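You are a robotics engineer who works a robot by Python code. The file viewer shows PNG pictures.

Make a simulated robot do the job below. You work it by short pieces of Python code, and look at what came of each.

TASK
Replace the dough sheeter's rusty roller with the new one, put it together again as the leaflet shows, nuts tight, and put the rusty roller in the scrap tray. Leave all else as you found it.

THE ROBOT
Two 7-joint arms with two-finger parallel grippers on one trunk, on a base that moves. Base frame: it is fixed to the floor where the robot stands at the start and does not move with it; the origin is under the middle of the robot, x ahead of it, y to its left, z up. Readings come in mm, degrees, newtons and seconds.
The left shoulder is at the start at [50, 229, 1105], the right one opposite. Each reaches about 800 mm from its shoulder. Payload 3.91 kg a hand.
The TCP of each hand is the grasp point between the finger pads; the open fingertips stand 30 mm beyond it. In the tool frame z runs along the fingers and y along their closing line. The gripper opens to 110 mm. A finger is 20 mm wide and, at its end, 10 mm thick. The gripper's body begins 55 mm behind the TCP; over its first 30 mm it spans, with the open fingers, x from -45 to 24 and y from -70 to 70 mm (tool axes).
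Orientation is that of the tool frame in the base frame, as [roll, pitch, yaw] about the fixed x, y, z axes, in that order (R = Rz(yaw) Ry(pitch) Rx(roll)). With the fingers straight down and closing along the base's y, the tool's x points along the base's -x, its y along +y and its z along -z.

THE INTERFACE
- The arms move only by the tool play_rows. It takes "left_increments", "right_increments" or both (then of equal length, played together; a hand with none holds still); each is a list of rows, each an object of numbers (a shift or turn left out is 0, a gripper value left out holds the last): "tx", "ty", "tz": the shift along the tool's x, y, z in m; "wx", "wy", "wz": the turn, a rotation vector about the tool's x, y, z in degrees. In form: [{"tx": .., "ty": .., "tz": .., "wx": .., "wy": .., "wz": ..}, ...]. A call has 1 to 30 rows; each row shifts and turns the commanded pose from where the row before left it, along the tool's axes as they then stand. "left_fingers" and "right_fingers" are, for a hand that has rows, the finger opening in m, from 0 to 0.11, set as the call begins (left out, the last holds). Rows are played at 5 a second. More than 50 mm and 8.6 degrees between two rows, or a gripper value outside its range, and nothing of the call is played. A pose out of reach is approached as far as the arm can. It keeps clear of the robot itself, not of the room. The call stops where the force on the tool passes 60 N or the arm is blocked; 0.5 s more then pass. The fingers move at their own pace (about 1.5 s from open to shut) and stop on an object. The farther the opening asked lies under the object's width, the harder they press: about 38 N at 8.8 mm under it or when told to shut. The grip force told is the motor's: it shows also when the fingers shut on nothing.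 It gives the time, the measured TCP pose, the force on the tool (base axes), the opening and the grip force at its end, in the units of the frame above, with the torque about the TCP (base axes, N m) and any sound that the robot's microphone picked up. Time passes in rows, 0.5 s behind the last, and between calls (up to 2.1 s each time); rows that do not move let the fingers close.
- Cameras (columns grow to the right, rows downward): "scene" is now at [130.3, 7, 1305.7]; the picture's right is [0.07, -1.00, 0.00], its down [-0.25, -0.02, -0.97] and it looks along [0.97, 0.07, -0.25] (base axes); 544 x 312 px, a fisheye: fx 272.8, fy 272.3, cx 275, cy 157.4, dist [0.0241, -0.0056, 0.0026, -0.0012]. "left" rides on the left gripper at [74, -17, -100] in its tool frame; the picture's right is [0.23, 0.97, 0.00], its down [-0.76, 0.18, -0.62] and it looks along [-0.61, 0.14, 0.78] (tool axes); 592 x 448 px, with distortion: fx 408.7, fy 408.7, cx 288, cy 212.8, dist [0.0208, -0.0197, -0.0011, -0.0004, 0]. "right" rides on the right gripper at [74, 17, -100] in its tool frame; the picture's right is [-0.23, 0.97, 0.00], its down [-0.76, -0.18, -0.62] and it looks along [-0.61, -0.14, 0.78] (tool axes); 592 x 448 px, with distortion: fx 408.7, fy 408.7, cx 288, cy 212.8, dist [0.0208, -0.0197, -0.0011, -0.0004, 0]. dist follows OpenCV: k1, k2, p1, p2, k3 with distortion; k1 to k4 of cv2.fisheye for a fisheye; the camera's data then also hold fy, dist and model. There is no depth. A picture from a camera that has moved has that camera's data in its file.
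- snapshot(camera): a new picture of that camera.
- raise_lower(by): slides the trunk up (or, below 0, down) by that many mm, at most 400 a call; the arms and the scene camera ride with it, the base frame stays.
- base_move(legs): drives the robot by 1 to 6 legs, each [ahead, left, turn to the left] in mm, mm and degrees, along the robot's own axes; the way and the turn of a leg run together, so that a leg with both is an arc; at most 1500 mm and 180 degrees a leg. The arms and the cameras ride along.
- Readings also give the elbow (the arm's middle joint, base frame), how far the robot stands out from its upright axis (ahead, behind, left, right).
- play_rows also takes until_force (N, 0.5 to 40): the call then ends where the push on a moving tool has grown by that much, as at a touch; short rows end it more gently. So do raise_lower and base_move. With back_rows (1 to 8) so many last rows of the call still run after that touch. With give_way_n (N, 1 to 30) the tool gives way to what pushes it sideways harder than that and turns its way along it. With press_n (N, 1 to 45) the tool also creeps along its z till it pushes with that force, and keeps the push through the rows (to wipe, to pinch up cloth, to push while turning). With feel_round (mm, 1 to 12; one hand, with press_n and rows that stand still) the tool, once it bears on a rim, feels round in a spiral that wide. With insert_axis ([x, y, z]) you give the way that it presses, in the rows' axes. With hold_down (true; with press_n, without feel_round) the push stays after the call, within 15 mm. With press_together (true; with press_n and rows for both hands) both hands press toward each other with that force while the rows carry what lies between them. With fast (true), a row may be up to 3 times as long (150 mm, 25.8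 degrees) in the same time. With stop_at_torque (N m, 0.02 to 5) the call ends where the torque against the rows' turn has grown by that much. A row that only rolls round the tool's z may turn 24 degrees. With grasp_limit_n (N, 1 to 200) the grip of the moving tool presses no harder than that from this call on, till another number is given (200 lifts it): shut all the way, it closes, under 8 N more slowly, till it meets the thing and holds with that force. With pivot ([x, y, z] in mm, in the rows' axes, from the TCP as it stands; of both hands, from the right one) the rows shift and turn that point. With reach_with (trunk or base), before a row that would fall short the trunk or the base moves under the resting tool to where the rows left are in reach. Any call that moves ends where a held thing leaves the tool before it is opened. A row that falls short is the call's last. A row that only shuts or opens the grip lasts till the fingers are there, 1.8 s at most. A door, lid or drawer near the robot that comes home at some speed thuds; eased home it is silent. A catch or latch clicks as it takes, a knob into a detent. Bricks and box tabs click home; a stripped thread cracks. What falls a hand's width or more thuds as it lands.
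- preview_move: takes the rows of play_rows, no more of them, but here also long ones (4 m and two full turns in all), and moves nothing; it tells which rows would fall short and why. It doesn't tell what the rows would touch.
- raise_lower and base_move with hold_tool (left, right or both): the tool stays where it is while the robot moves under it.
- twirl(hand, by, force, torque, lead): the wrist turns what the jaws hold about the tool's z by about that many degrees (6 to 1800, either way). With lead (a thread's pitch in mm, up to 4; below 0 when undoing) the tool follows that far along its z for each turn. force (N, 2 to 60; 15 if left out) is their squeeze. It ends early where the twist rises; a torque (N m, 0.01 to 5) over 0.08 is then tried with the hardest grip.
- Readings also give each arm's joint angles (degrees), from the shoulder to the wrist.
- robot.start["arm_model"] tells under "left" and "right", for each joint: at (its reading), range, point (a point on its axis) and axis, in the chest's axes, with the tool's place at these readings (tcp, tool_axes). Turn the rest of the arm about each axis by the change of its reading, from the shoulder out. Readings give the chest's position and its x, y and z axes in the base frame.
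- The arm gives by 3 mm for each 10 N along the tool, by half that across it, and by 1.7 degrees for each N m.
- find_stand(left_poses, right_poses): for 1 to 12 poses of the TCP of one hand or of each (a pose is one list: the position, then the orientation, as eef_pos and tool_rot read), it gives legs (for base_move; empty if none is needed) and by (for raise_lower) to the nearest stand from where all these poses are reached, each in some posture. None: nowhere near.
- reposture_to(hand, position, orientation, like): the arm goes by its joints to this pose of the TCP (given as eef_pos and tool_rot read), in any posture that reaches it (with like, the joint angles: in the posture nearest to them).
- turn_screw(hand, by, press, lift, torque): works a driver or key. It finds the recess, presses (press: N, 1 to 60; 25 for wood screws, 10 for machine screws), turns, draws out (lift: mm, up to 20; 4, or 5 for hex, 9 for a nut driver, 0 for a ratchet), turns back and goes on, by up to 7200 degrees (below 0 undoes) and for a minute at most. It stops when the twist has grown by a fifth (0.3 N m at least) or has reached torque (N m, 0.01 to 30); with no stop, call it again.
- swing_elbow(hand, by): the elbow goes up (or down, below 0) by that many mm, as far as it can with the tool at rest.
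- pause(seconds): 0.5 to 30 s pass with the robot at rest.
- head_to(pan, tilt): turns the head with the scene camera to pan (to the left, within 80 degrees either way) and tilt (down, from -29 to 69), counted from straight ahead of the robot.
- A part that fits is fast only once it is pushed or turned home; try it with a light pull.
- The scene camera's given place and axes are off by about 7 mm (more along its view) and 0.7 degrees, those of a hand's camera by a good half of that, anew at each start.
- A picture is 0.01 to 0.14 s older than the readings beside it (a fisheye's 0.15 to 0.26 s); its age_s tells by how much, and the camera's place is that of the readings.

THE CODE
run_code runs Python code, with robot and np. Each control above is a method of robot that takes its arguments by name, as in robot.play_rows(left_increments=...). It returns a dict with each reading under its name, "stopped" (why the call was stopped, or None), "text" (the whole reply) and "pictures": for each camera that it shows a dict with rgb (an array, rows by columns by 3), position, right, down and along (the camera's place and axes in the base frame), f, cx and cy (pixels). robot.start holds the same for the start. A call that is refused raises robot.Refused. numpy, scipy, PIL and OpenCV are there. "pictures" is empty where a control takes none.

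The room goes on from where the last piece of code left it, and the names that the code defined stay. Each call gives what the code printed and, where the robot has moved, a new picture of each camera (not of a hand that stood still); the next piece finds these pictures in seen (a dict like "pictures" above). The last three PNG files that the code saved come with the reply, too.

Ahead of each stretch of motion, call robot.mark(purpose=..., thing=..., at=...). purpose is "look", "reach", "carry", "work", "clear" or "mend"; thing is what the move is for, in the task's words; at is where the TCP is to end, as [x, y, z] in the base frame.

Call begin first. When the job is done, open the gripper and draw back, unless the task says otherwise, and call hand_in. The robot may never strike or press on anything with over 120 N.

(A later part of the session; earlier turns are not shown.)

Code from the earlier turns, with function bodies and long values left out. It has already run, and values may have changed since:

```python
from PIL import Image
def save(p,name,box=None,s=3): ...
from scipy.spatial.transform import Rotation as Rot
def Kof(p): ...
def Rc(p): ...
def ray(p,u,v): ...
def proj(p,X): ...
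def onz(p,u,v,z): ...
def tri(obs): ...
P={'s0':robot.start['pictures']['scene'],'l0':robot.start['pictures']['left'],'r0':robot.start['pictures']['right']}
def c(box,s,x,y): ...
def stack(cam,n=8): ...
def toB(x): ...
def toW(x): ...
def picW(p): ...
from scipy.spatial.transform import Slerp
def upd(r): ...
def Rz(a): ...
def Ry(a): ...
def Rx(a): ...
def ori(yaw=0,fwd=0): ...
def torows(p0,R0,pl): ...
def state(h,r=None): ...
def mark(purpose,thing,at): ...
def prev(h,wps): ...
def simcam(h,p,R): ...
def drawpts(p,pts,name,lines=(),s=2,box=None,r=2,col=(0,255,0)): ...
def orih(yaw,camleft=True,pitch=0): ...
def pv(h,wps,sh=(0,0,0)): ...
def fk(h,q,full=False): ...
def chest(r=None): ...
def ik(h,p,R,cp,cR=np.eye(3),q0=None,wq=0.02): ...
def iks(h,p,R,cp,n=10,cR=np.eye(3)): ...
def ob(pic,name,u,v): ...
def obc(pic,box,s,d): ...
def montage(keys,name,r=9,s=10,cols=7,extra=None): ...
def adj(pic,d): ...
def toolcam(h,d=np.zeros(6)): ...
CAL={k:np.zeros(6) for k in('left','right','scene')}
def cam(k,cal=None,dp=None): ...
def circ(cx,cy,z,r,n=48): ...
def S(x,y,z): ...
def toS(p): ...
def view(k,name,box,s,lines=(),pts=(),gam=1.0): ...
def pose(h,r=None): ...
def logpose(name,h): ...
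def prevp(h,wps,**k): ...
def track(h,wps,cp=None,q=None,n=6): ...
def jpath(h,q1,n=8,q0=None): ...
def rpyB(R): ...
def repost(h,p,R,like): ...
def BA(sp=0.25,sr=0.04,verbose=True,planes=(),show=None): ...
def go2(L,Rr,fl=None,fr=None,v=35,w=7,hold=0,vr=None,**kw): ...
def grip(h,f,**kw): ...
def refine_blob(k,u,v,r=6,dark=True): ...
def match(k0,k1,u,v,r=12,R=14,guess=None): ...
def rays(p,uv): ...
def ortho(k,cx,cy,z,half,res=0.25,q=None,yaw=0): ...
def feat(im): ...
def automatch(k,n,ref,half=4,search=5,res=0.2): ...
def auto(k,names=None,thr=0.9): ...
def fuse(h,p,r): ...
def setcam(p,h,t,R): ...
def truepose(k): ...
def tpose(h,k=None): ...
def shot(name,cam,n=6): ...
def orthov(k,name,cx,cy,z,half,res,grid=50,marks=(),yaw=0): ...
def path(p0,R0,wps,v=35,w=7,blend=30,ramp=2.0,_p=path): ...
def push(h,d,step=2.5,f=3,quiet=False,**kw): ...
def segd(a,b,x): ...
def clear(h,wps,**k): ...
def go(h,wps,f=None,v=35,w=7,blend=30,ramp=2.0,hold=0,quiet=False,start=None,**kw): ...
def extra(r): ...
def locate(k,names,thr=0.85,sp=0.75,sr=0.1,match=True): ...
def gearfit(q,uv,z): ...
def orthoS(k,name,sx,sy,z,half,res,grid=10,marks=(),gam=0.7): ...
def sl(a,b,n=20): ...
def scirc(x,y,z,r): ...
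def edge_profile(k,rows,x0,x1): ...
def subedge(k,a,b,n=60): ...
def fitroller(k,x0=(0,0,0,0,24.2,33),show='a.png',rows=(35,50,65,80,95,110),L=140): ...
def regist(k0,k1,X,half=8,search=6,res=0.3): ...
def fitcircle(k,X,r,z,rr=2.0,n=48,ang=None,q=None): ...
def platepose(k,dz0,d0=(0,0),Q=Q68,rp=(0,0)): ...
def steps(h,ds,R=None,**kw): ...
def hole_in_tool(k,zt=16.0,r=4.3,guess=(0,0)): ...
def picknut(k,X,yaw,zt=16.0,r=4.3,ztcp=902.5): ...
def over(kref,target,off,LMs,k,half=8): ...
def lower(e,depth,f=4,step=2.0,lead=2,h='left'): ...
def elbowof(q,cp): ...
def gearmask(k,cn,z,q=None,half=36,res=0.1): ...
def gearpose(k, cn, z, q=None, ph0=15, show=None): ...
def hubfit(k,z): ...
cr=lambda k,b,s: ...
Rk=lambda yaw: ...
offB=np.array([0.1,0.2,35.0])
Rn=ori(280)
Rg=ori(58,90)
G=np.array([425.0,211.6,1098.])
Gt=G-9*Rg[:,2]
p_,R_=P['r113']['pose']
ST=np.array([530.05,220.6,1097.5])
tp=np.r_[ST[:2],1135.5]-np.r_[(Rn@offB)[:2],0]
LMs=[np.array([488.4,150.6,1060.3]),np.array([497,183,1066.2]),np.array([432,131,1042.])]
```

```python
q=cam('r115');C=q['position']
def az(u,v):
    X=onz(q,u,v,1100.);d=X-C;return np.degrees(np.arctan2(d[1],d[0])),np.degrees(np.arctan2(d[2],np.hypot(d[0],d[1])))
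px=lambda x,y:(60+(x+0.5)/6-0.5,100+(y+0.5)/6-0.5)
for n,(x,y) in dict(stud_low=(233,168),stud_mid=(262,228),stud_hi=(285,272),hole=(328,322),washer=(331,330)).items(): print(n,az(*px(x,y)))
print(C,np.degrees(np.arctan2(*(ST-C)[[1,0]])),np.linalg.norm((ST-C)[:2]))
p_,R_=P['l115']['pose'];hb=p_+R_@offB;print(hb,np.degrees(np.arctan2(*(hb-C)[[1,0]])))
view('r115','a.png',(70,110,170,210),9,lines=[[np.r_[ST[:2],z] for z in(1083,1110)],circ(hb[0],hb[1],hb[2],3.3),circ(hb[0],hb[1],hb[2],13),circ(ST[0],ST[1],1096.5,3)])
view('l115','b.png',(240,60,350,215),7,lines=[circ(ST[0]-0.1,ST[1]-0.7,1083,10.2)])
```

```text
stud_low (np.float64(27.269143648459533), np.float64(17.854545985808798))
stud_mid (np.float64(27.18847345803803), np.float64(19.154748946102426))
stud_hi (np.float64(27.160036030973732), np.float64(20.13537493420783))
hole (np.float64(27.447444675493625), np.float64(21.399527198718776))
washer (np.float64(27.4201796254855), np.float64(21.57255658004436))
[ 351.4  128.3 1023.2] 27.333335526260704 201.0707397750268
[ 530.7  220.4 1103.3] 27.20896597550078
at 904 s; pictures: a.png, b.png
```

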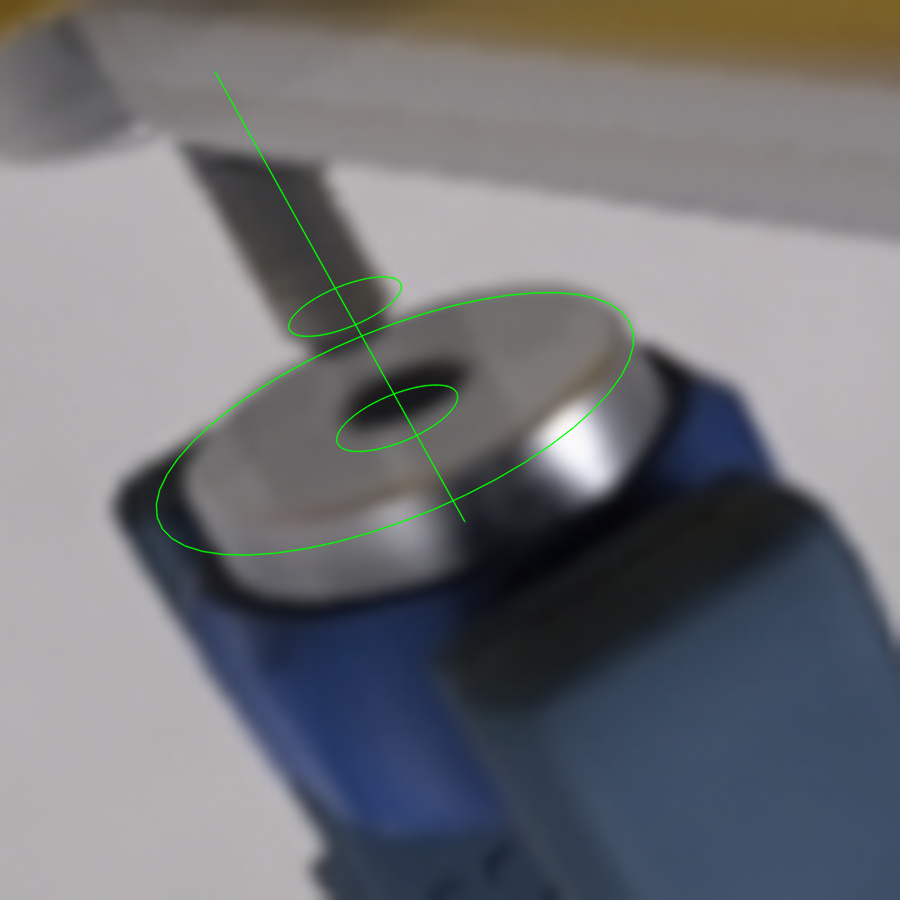

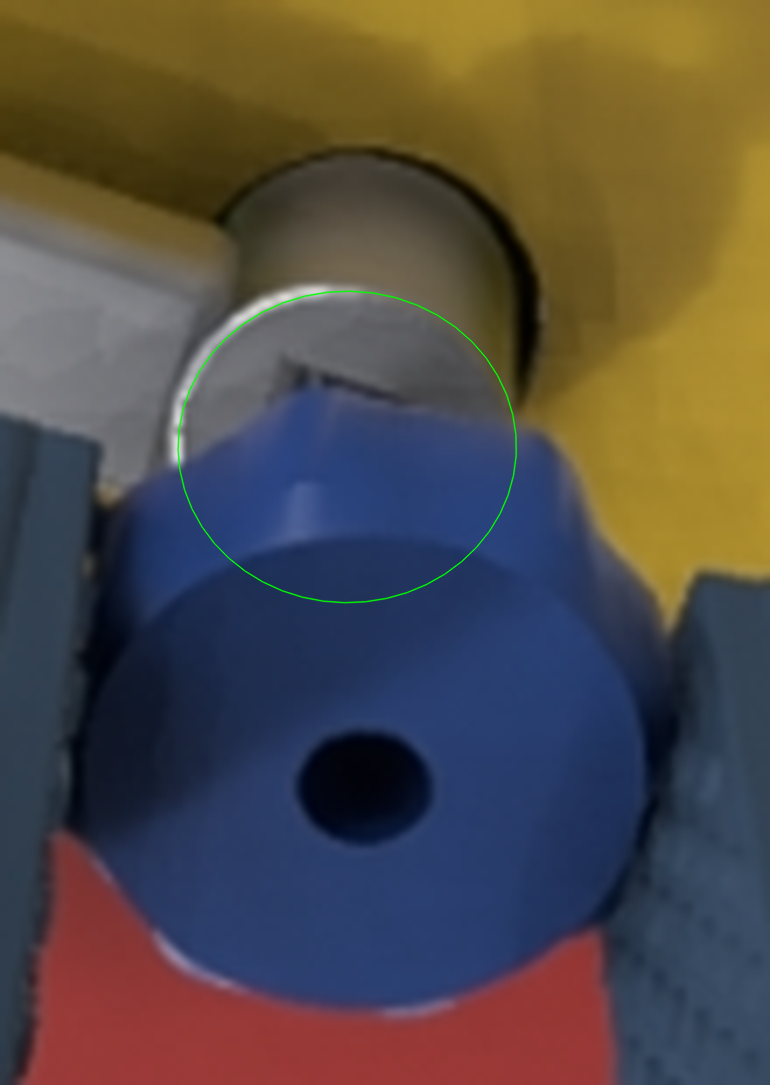

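```python
r=lower(np.array([-0.45,-1.0,0]),21,f=5)
shot('l116','left');shot('r116','right');print(P['l116']['pose'][0],state('right'))
Image.fromarray(np.hstack([cr('l116',(230,80,360,220),5),cr('r116',(50,80,180,220),5)])).save('a.png')
```

```text
left p=[ 530.5  220.7 1121.1] rpy=[  0.   -0.1 -79.6] F=[ 0.5  0.4 -0.2] T=[-0.04 -0.05  0.01] open=29.8 grip=36.6 J=[105.2  60.9 -93.6  88.2 -82.8  99.8 128.2] t=906.3 | stop: stopped in row 11 (left hand): the force on the tool changed by as much as was asked; the commanded pose now lies on the row's line, as far along as the tool got stops so far: 1
[ 530.5  220.7 1121.1] right p=[ 420.5  204.1 1097.6] rpy=[-65.7 -89.6 123.9] F=[-0.4  0.5  0.4] T=[-0.02 -0.08  0.02] open=21.8 grip=3.4 J=[ 63.8 -19.7 -91.   80.4 -21.4 -41.3  84.1] t=906.3
at 906 s; pictures: scene, left, a.png
```

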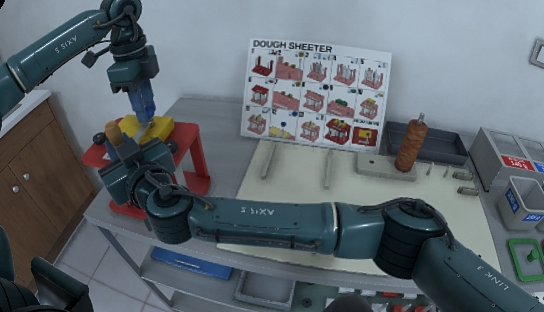

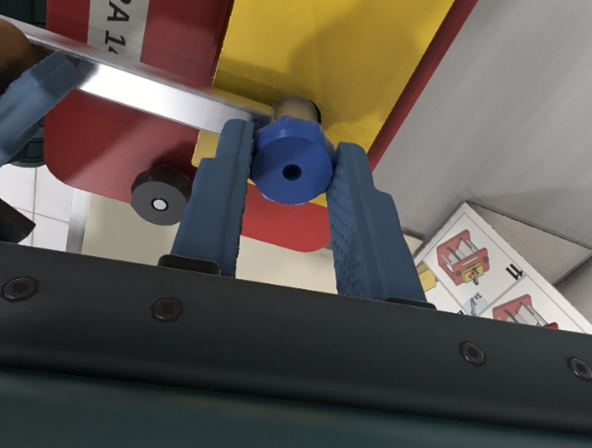

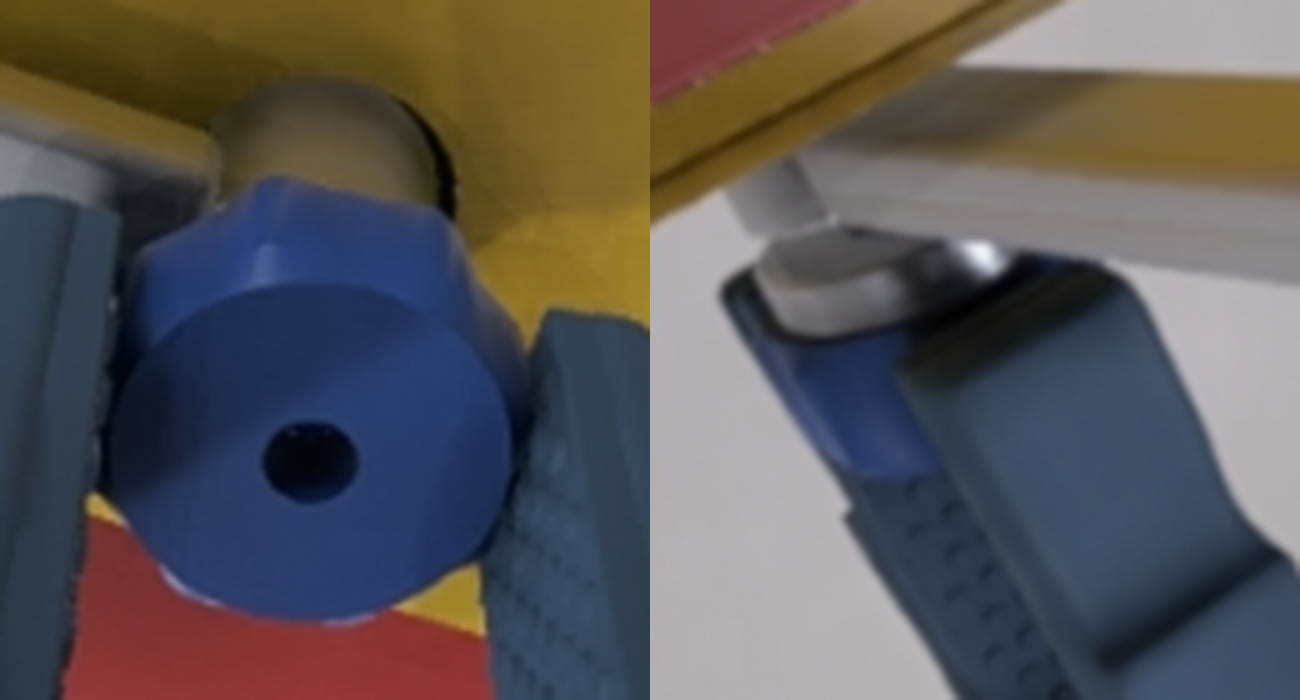

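```python
mark('work','blue nut',np.r_[ST[:2],1117.5])
r=upd(robot.twirl(hand='left',by=1800,force=18,torque=0.7,lead=1.3));print(state('left'),r['stopped'],extra(r));print(state('right'))
shot('l117','left');shot('r117','right')
Image.fromarray(np.hstack([cr('l117',(230,80,360,220),5),cr('r117',(50,80,180,220),5)])).save('a.png')
```

```text
left p=[ 530.1  220.1 1117.7] rpy=[ 0.9 -0.3 -0.1] F=[ 1.1 -0.1  0.6] T=[0.01 0.02 0.01] open=46.3 grip=0.0 J=[  81.    58.1  -60.    89.   -96.6  112.4 -151.8] t=968.7 None stops so far: 1 | fingers rolled: 1180.0 | strokes: 7
right p=[ 420.5  204.2 1097.7] rpy=[-62.3 -89.6 120.4] F=[-0.6 -0.   1. ] T=[-0.08 -0.06 -0.02] open=21.5 grip=2.5 J=[ 63.8 -19.7 -91.   80.4 -21.3 -41.4  84.1] t=968.7
at 969 s; pictures: scene, right, left, a.png
```

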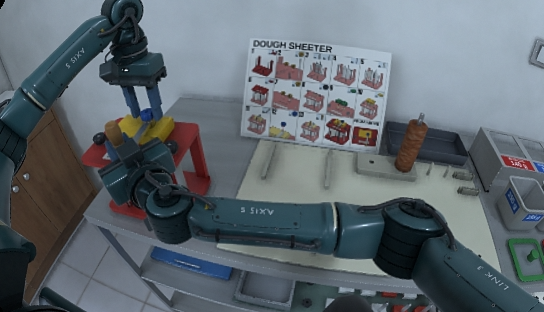

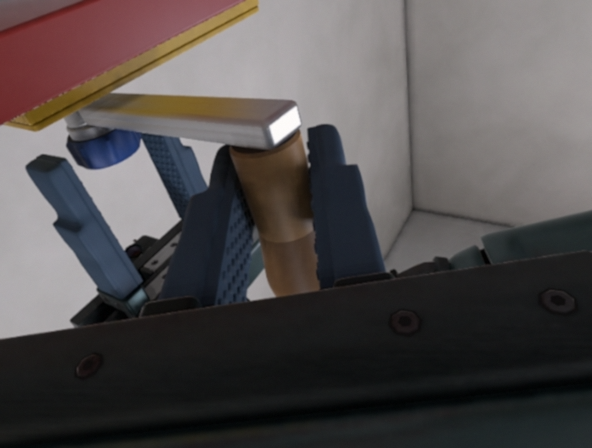

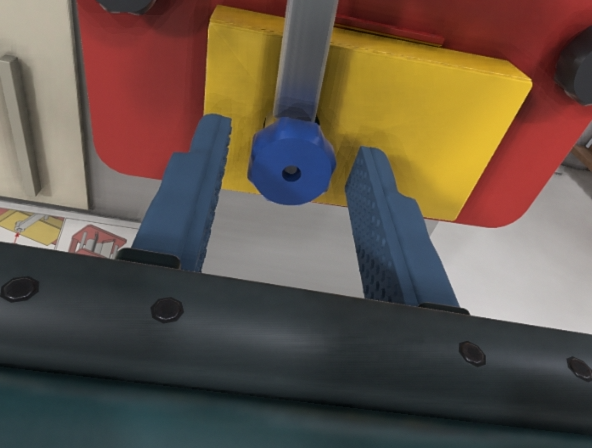

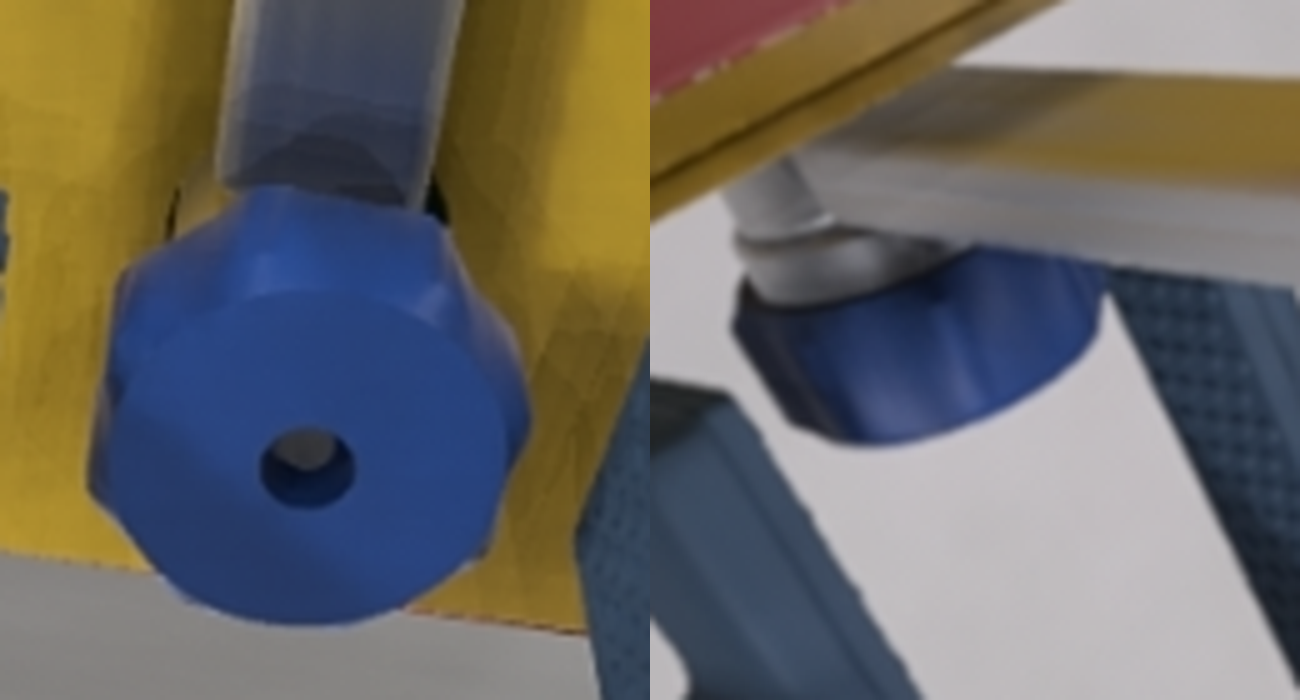

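```python
r=upd(robot.twirl(hand='left',by=900,force=18,torque=0.7,lead=1.3));print(state('left'),r['stopped'],extra(r));print(state('right'))
shot('l118','left');shot('r118','right')
Image.fromarray(np.hstack([cr('l118',(230,80,360,220),5),cr('r118',(50,80,180,220),5)])).save('a.png')
Image.fromarray(np.hstack([cr('l11',(230,80,360,220),5),cr('l10',(230,80,360,220),5)])).save('b.png')
```

```text
left p=[ 528.8  220.4 1118.2] rpy=[-0.2 -1.1 65.1] F=[ 0.1  0.5 -0.9] T=[ 0.01  0.   -0.03] open=46.5 grip=0.0 J=[ 78.7  57.7 -56.7  89.3 -97.9 113.4 -86.7] t=992.4 it turns too hard, or the strokes slip, at about 0.05 N m stops so far: 1 | fingers rolled: 134.0 | strokes: 3
right p=[ 420.5  204.2 1097.7] rpy=[-59.7 -89.7 117.7] F=[ 0.3  0.3 -0.3] T=[-0.   -0.02 -0.01] open=21.4 grip=2.5 J=[ 63.8 -19.7 -91.   80.4 -21.3 -41.3  84.1] t=992.4
at 992 s; pictures: scene, left, a.png, b.png
```

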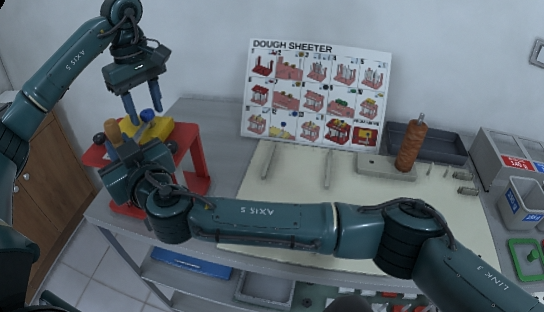

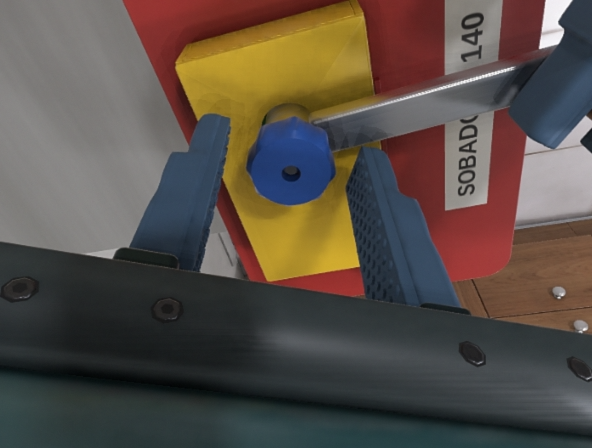

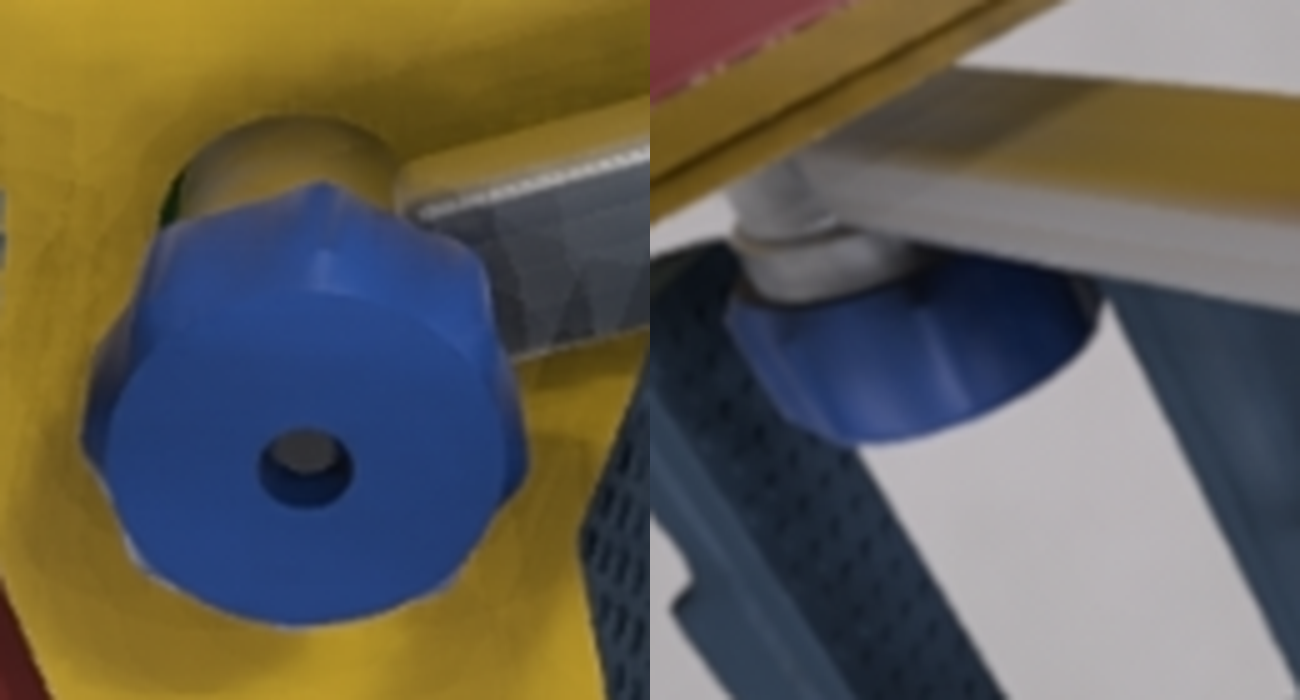

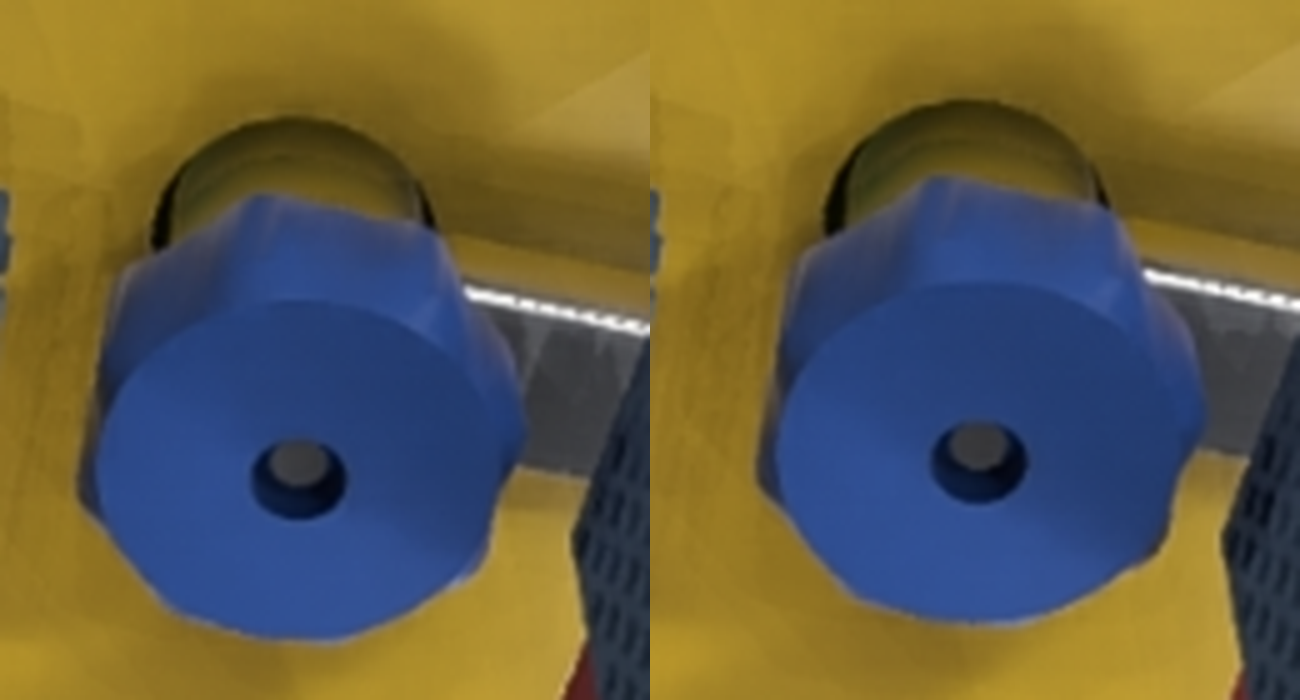

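```python
r=upd(robot.twirl(hand='left',by=720,force=32,torque=0.7,lead=1.3));print(state('left'),r['stopped'],extra(r));print(state('right'))
shot('l119','left');shot('r119','right')
Image.fromarray(np.hstack([cr('l119',(230,80,360,220),5),cr('r119',(50,80,180,220),5)])).save('a.png')
```

```text
left p=[ 529.1  220.6 1117.8] rpy=[-0.2 -1.1 50.9] F=[ 0.2  0.1 -0.6] T=[-0.02  0.   -0.02] open=44.5 grip=0.1 J=[  78.9   57.9  -57.    89.5  -97.6  113.  -100.8] t=1003.8 it turns too hard, or the strokes slip, at about 0.06 N m stops so far: 1 | fingers rolled: 2.0 | strokes: 2
right p=[ 420.5  204.2 1097.7] rpy=[-60.7 -89.7 118.8] F=[-0.3  0.1  0. ] T=[-0.   -0.01 -0.01] open=21.4 grip=2.7 J=[ 63.8 -19.7 -91.   80.4 -21.4 -41.3  84.1] t=1003.8
at 1004 s; pictures: scene, left, a.png
```

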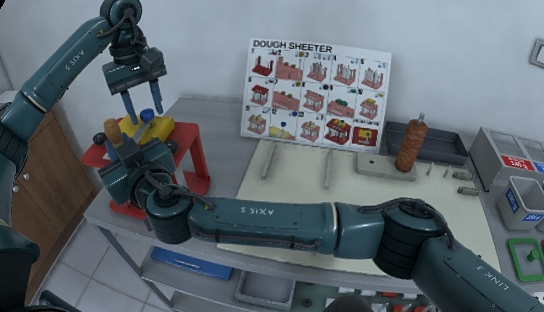

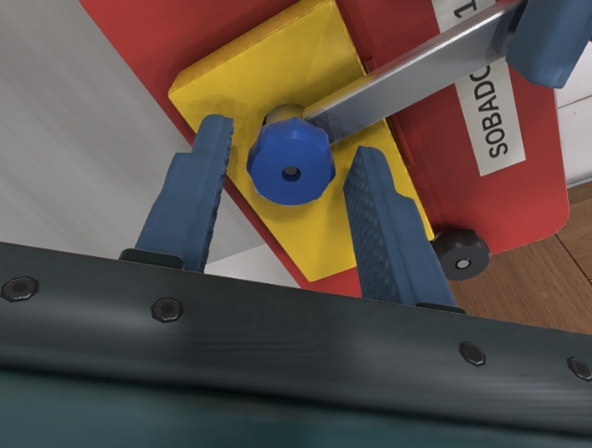

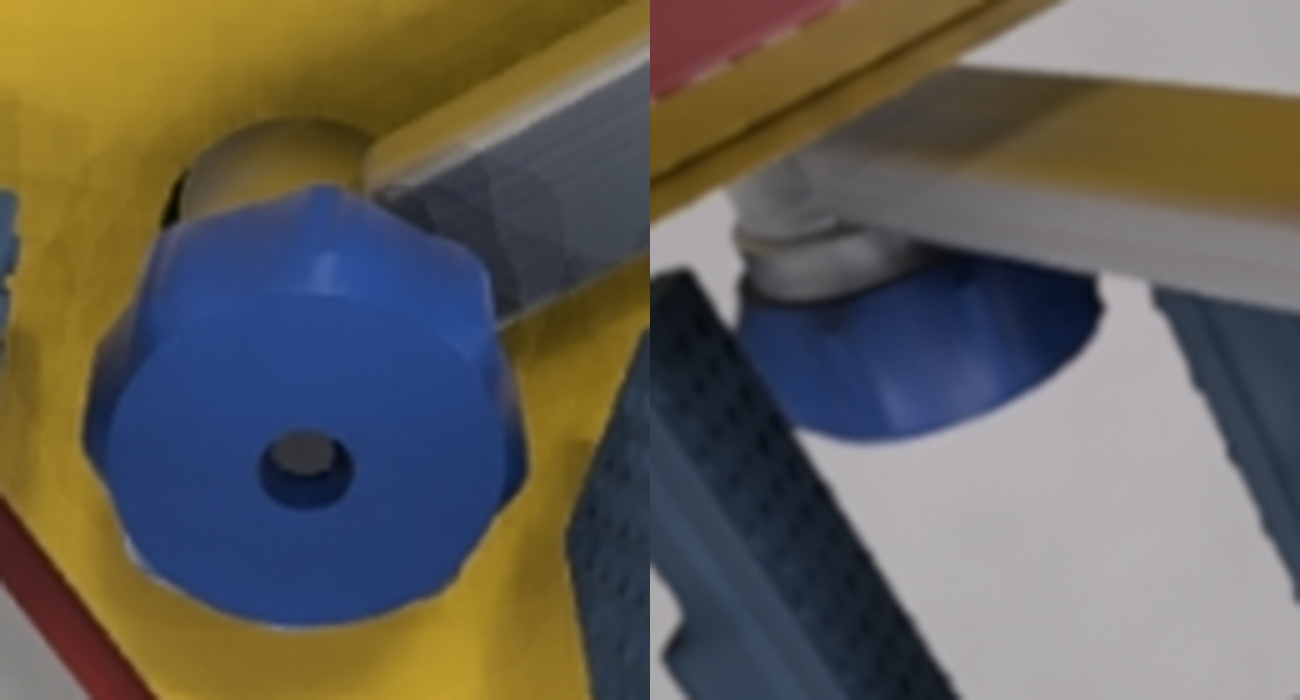

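```python
p_,R_=pose('left');h_=hole_in_tool('l119',17.9,3.3);print(h_)
cn=p_+R_@np.r_[0.1,0.2,17.9]
pl=np.r_[ST[:2],1117.0]
R1=ori(217)
n=9;rows=torows(p_,R_,[(p_+(pl-p_)*min(1,(i+1)/3),Slerp([0,1],Rot.from_matrix([R_,R1]))((i+1)/n).as_matrix()) for i in range(n)])
print(rows[:2])
pv_=robot.preview_move(left_increments=rows[3:4]*9) if False else None
# first take out the small lean, then pure rolls
R0=ori(50.9+8);rows=torows(p_,R_,[(pl,R0)])+[dict(wz=-(217-58.9)/8)]*8
r=upd(robot.play_rows(left_increments=rows,right_increments=[dict(tz=0.0)]*len(rows),right_fingers=0.016));print(state('left'));print(state('right'),r['stopped'])
shot('l120','left');print(hole_in_tool('l120',17.0,3.3))
Image.fromarray(np.hstack([cr('l120',(230,80,360,220),5),cr('l116',(230,80,360,220),5)])).save('a.png')
```

```text
(array([-0.7,  0. , 17.9]), np.float64(3.340910338812621), np.float64(0.02937880014401939))
[{'tx': -0.00021316877828145384, 'ty': -0.0002486541652518268, 'tz': 0.00027477685316329984, 'wx': -0.17791163334097787, 'wy': -0.012709799329561771, 'wz': -18.451490254563115}, {'tx': -0.0001233148482478034, 'ty': -0.0003041672141700055, 'tz': 0.00027394870868675716, 'wx': -0.17791163334097793, 'wy': -0.012709799329561828, 'wz': -18.45149025456312}]
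left p=[ 530.   219.2 1117.1] rpy=[   0.2    0.  -142.5] F=[ 0.5  0.1 -0.1] T=[0.   0.   0.03] open=44.5 grip=0.0 J=[ 89.1  60.1 -71.9  88.5 -90.8 107.2  65.8] t=1006.1
right p=[ 420.5  204.2 1097.7] rpy=[-67.6 -89.6 125.7] F=[-0.4 -0.6  0.8] T=[-0.04 -0.   -0.05] open=21.1 grip=19.2 J=[ 63.8 -19.7 -91.1  80.3 -21.5 -41.3  84.3] t=1006.1 None
(array([ 0.3, -0.7, 17. ]), np.float64(3.285151519640338), np.float64(0.05208611018403931))
at 1006 s; pictures: scene, right, left, a.png
```

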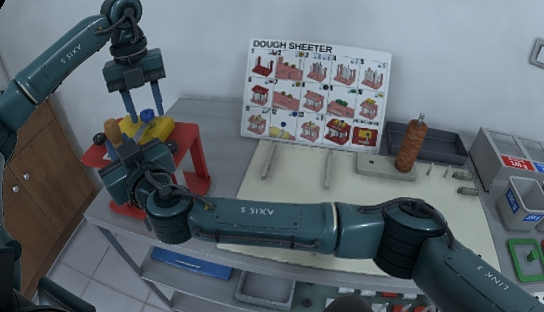

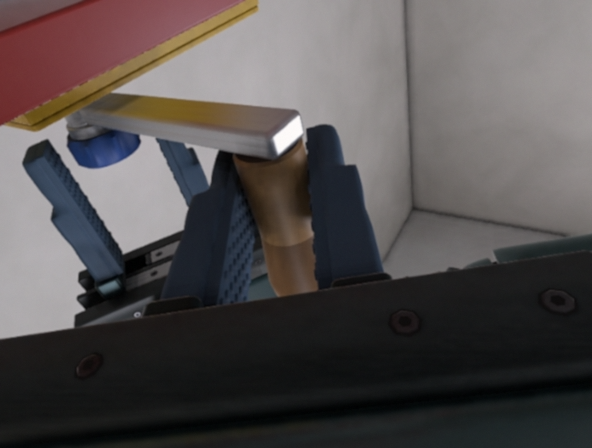

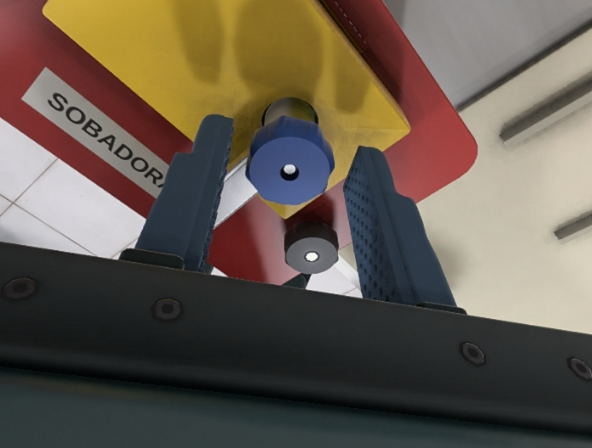

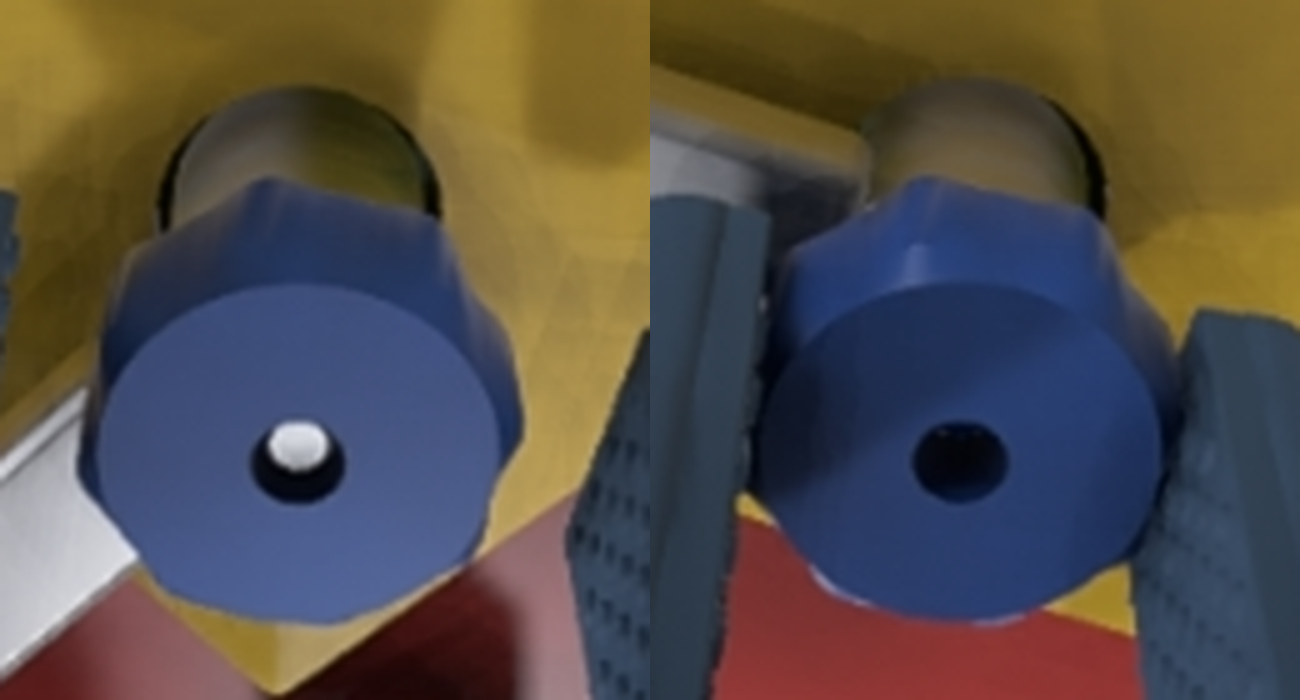

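```python
r=upd(robot.play_rows(left_increments=[dict(tx=0.0002,ty=-0.0006)]+[dict(tz=0.0)]*4,left_fingers=0.0));print(state('left'))
r=upd(robot.play_rows(left_increments=[dict(wz=6.5,tz=0.000027)]*30,stop_at_torque=0.55));print(state('left'),r['stopped'],extra(r));print(state('right'))
shot('l121','left');shot('r121','right')
Image.fromarray(np.hstack([cr('l121',(230,80,360,220),5),cr('r121',(50,80,180,220),5)])).save('a.png')
```

```text
left p=[ 530.   220.5 1117.5] rpy=[   0.2   -0.1 -142.8] F=[ 0.  -0.4 -0.3] T=[-0.03  0.01  0.  ] open=29.9 grip=38.0 J=[ 89.1  60.2 -71.8  88.4 -90.8 107.2  65.4] t=1007.4
left p=[ 530.5  220.3 1118. ] rpy=[ 0.   0.  87.5] F=[0.3 2.5 0.8] T=[-0.05 -0.03 -0.3 ] open=27.6 grip=37.8 J=[ 88.4  60.1 -71.3  88.5 -91.3 107.3 -64.3] t=1013.0 stopped in row 21 (left hand): the torque grew by the amount asked; the commanded pose is now the measured one stops so far: 1
right p=[ 421.1  205.7 1098.5] rpy=[-56.7 -89.6 114.9] F=[-1.3 -2.2  0.8] T=[-0.03  0.01  0.06] open=20.2 grip=18.9 J=[ 63.7 -19.8 -91.1  80.  -21.6 -41.1  84.4] t=1013.0
at 1013 s; pictures: scene, right, left, a.png
```

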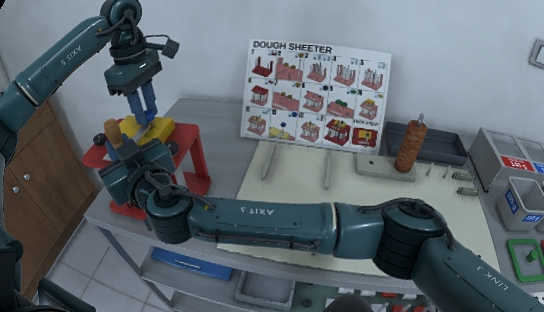

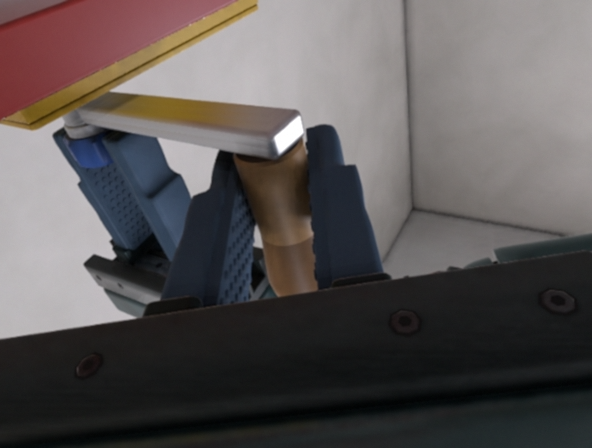

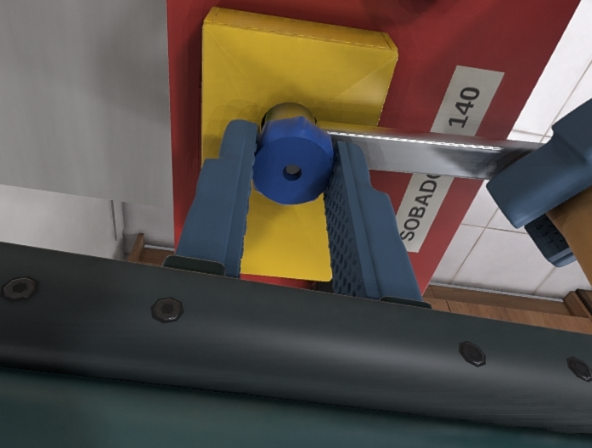

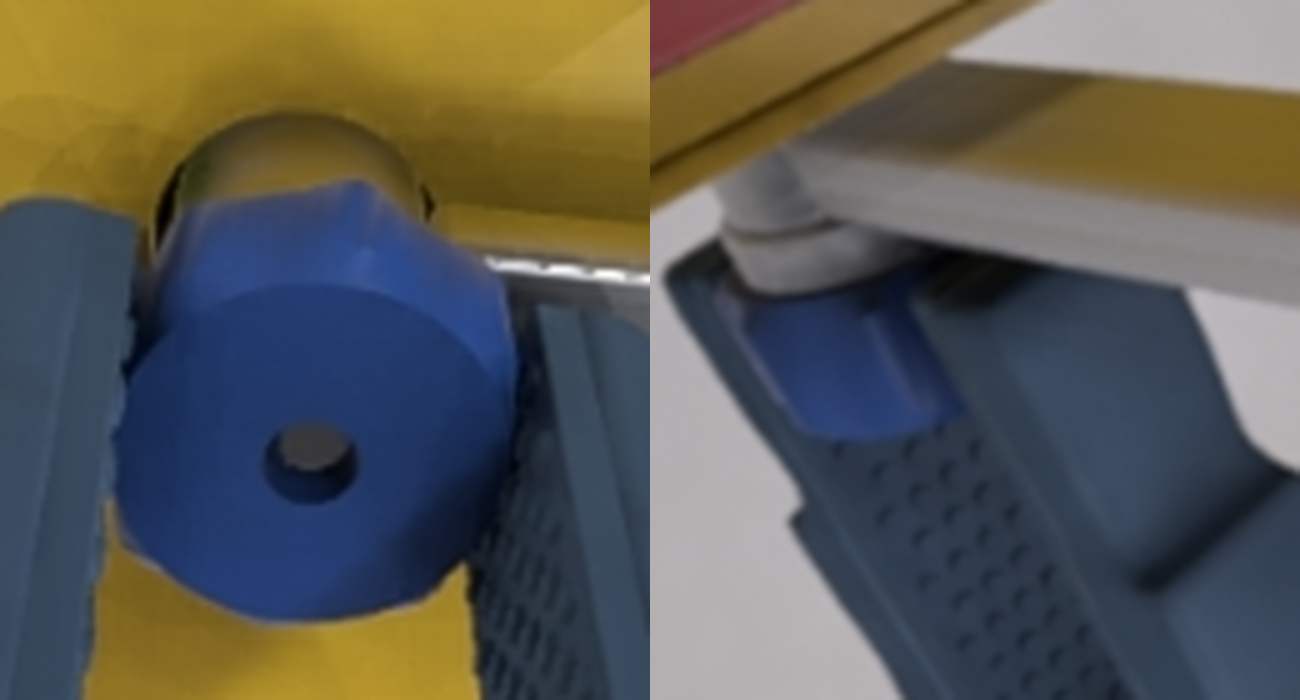

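```python
r=upd(robot.play_rows(left_increments=[dict(wz=2.0)]*6+[dict(tz=0.0)]*3));print(state('left'),r['stopped'],extra(r));print(state('right'))
shot('l122','left')
Image.fromarray(np.hstack([cr('l121',(230,80,360,220),5),cr('l122',(230,80,360,220),5)])).save('a.png')
```

```text
left p=[ 530.3  221.2 1117.3] rpy=[-0.2  0.  77.3] F=[-1.2 -1.8  2.9] T=[ 0.01 -0.02  0.69] open=27.8 grip=38.0 J=[ 88.3  60.1 -71.1  88.5 -91.4 107.3 -74.4] t=1014.8 None stops so far: 1
right p=[ 421.1  208.5 1098.8] rpy=[-58.5 -89.8 117. ] F=[1.7 6.1 1.2] T=[ 0.04 -0.03  0.1 ] open=20.5 grip=18.9 J=[ 63.6 -20.3 -91.1  79.2 -21.8 -40.6  84.6] t=1014.8
at 1015 s; pictures: scene, right, left, a.png
```

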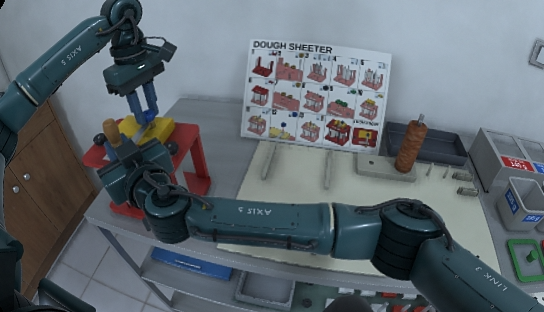

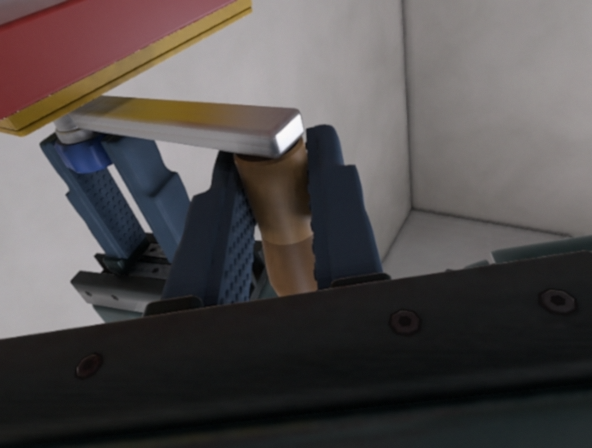

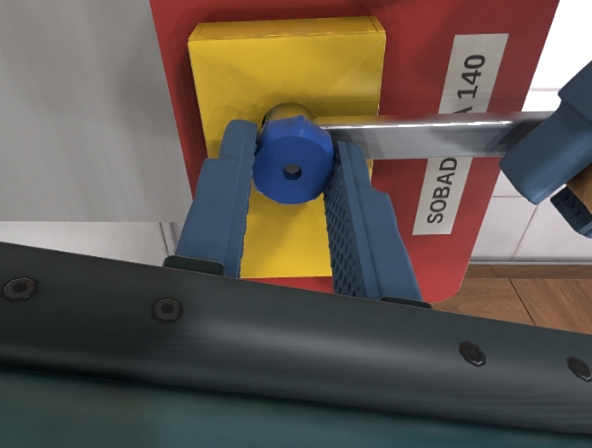

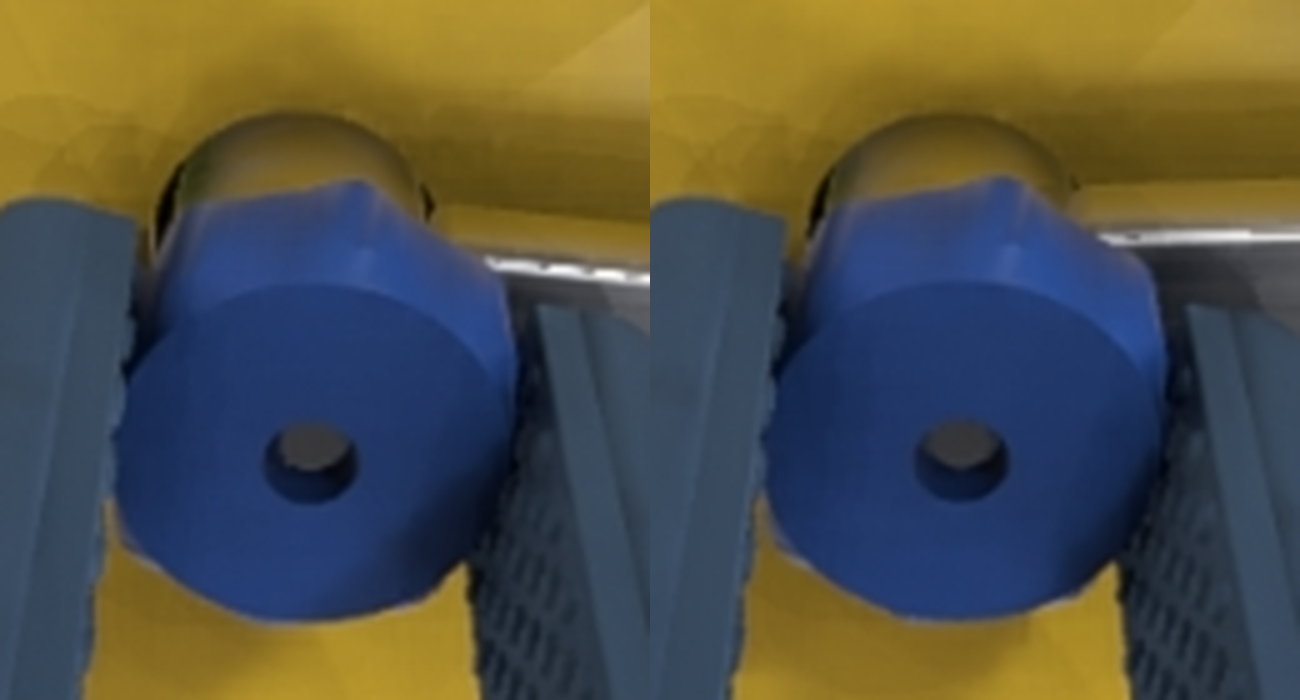

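```python
for k in ['s57','s58','s61','l58','l59']: print(k,cam(k)['position'],P[k].get('pose',[None])[0])
Image.fromarray(np.hstack([P['l58']['rgb'],P['l59']['rgb']])).save('a.png')
Image.fromarray(np.vstack([np.array(Image.fromarray(P[k]['rgb']).resize((1088,624),Image.LANCZOS)) for k in ('s57','s61')])).save('b.png')
print([(k,p['cam']) for k,p in P.items() if 'cam' in p][:60])
```

```text
s57 [ 214.3 -449.5 1367.8] None
s58 [ 214.2 -449.7 1367.8] None
s61 [ 213.5 -449.6 1367.9] None
l58 [ 691.1 -461.4 1217.8] [ 670.4 -386.5 1114.3]
l59 [ 742.6 -432.5 1186. ] [ 721.9 -357.7 1082.4]
[('s0', 'scene'), ('l0', 'left'), ('r0', 'right'), ('s1', 'scene'), ('s2', 'scene'), ('s3', 'scene'), ('l3', 'left'), ('r3', 'right'), ('r4', 'right'), ('s4', 'scene'), ('s5', 'scene'), ('r6', 'right'), ('s6', 'scene'), ('l7', 'left'), ('l8', 'left'), ('s8', 'scene'), ('r9', 'right'), ('s9', 'scene'), ('l10', 'left'), ('r10', 'right'), ('l11', 'left'), ('l12', 'left'), ('r12', 'right'), ('l13', 'left'), ('r13', 'right'), ('l14', 'left'), ('l15', 'left'), ('l16', 'left'), ('l17', 'left'), ('l18', 'left'), ('l19', 'left'), ('l20', 'left'), ('s20', 'scene'), ('l21', 'left'), ('l22', 'left'), ('s22', 'scene'), ('l23', 'left'), ('l24', 'left'), ('s25', 'scene'), ('l25', 'left'), ('l26', 'left'), ('l27', 'left'), ('l28', 'left'), ('l29', 'left'), ('l30', 'left'), ('l31', 'left'), ('l32', 'left'), ('l33', 'left'), ('l34', 'left'), ('l35', 'left'), ('l36', 'left'), ('l37', 'left'), ('s37', 'scene'), ('l38', 'left'), ('l39', 'left'), ('l40', 'left'), ('l41', 'left'), ('l42', 'left'), ('l43', 'left'), ('l44', 'left')]
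at 1015 s; pictures: a.png, b.png
```

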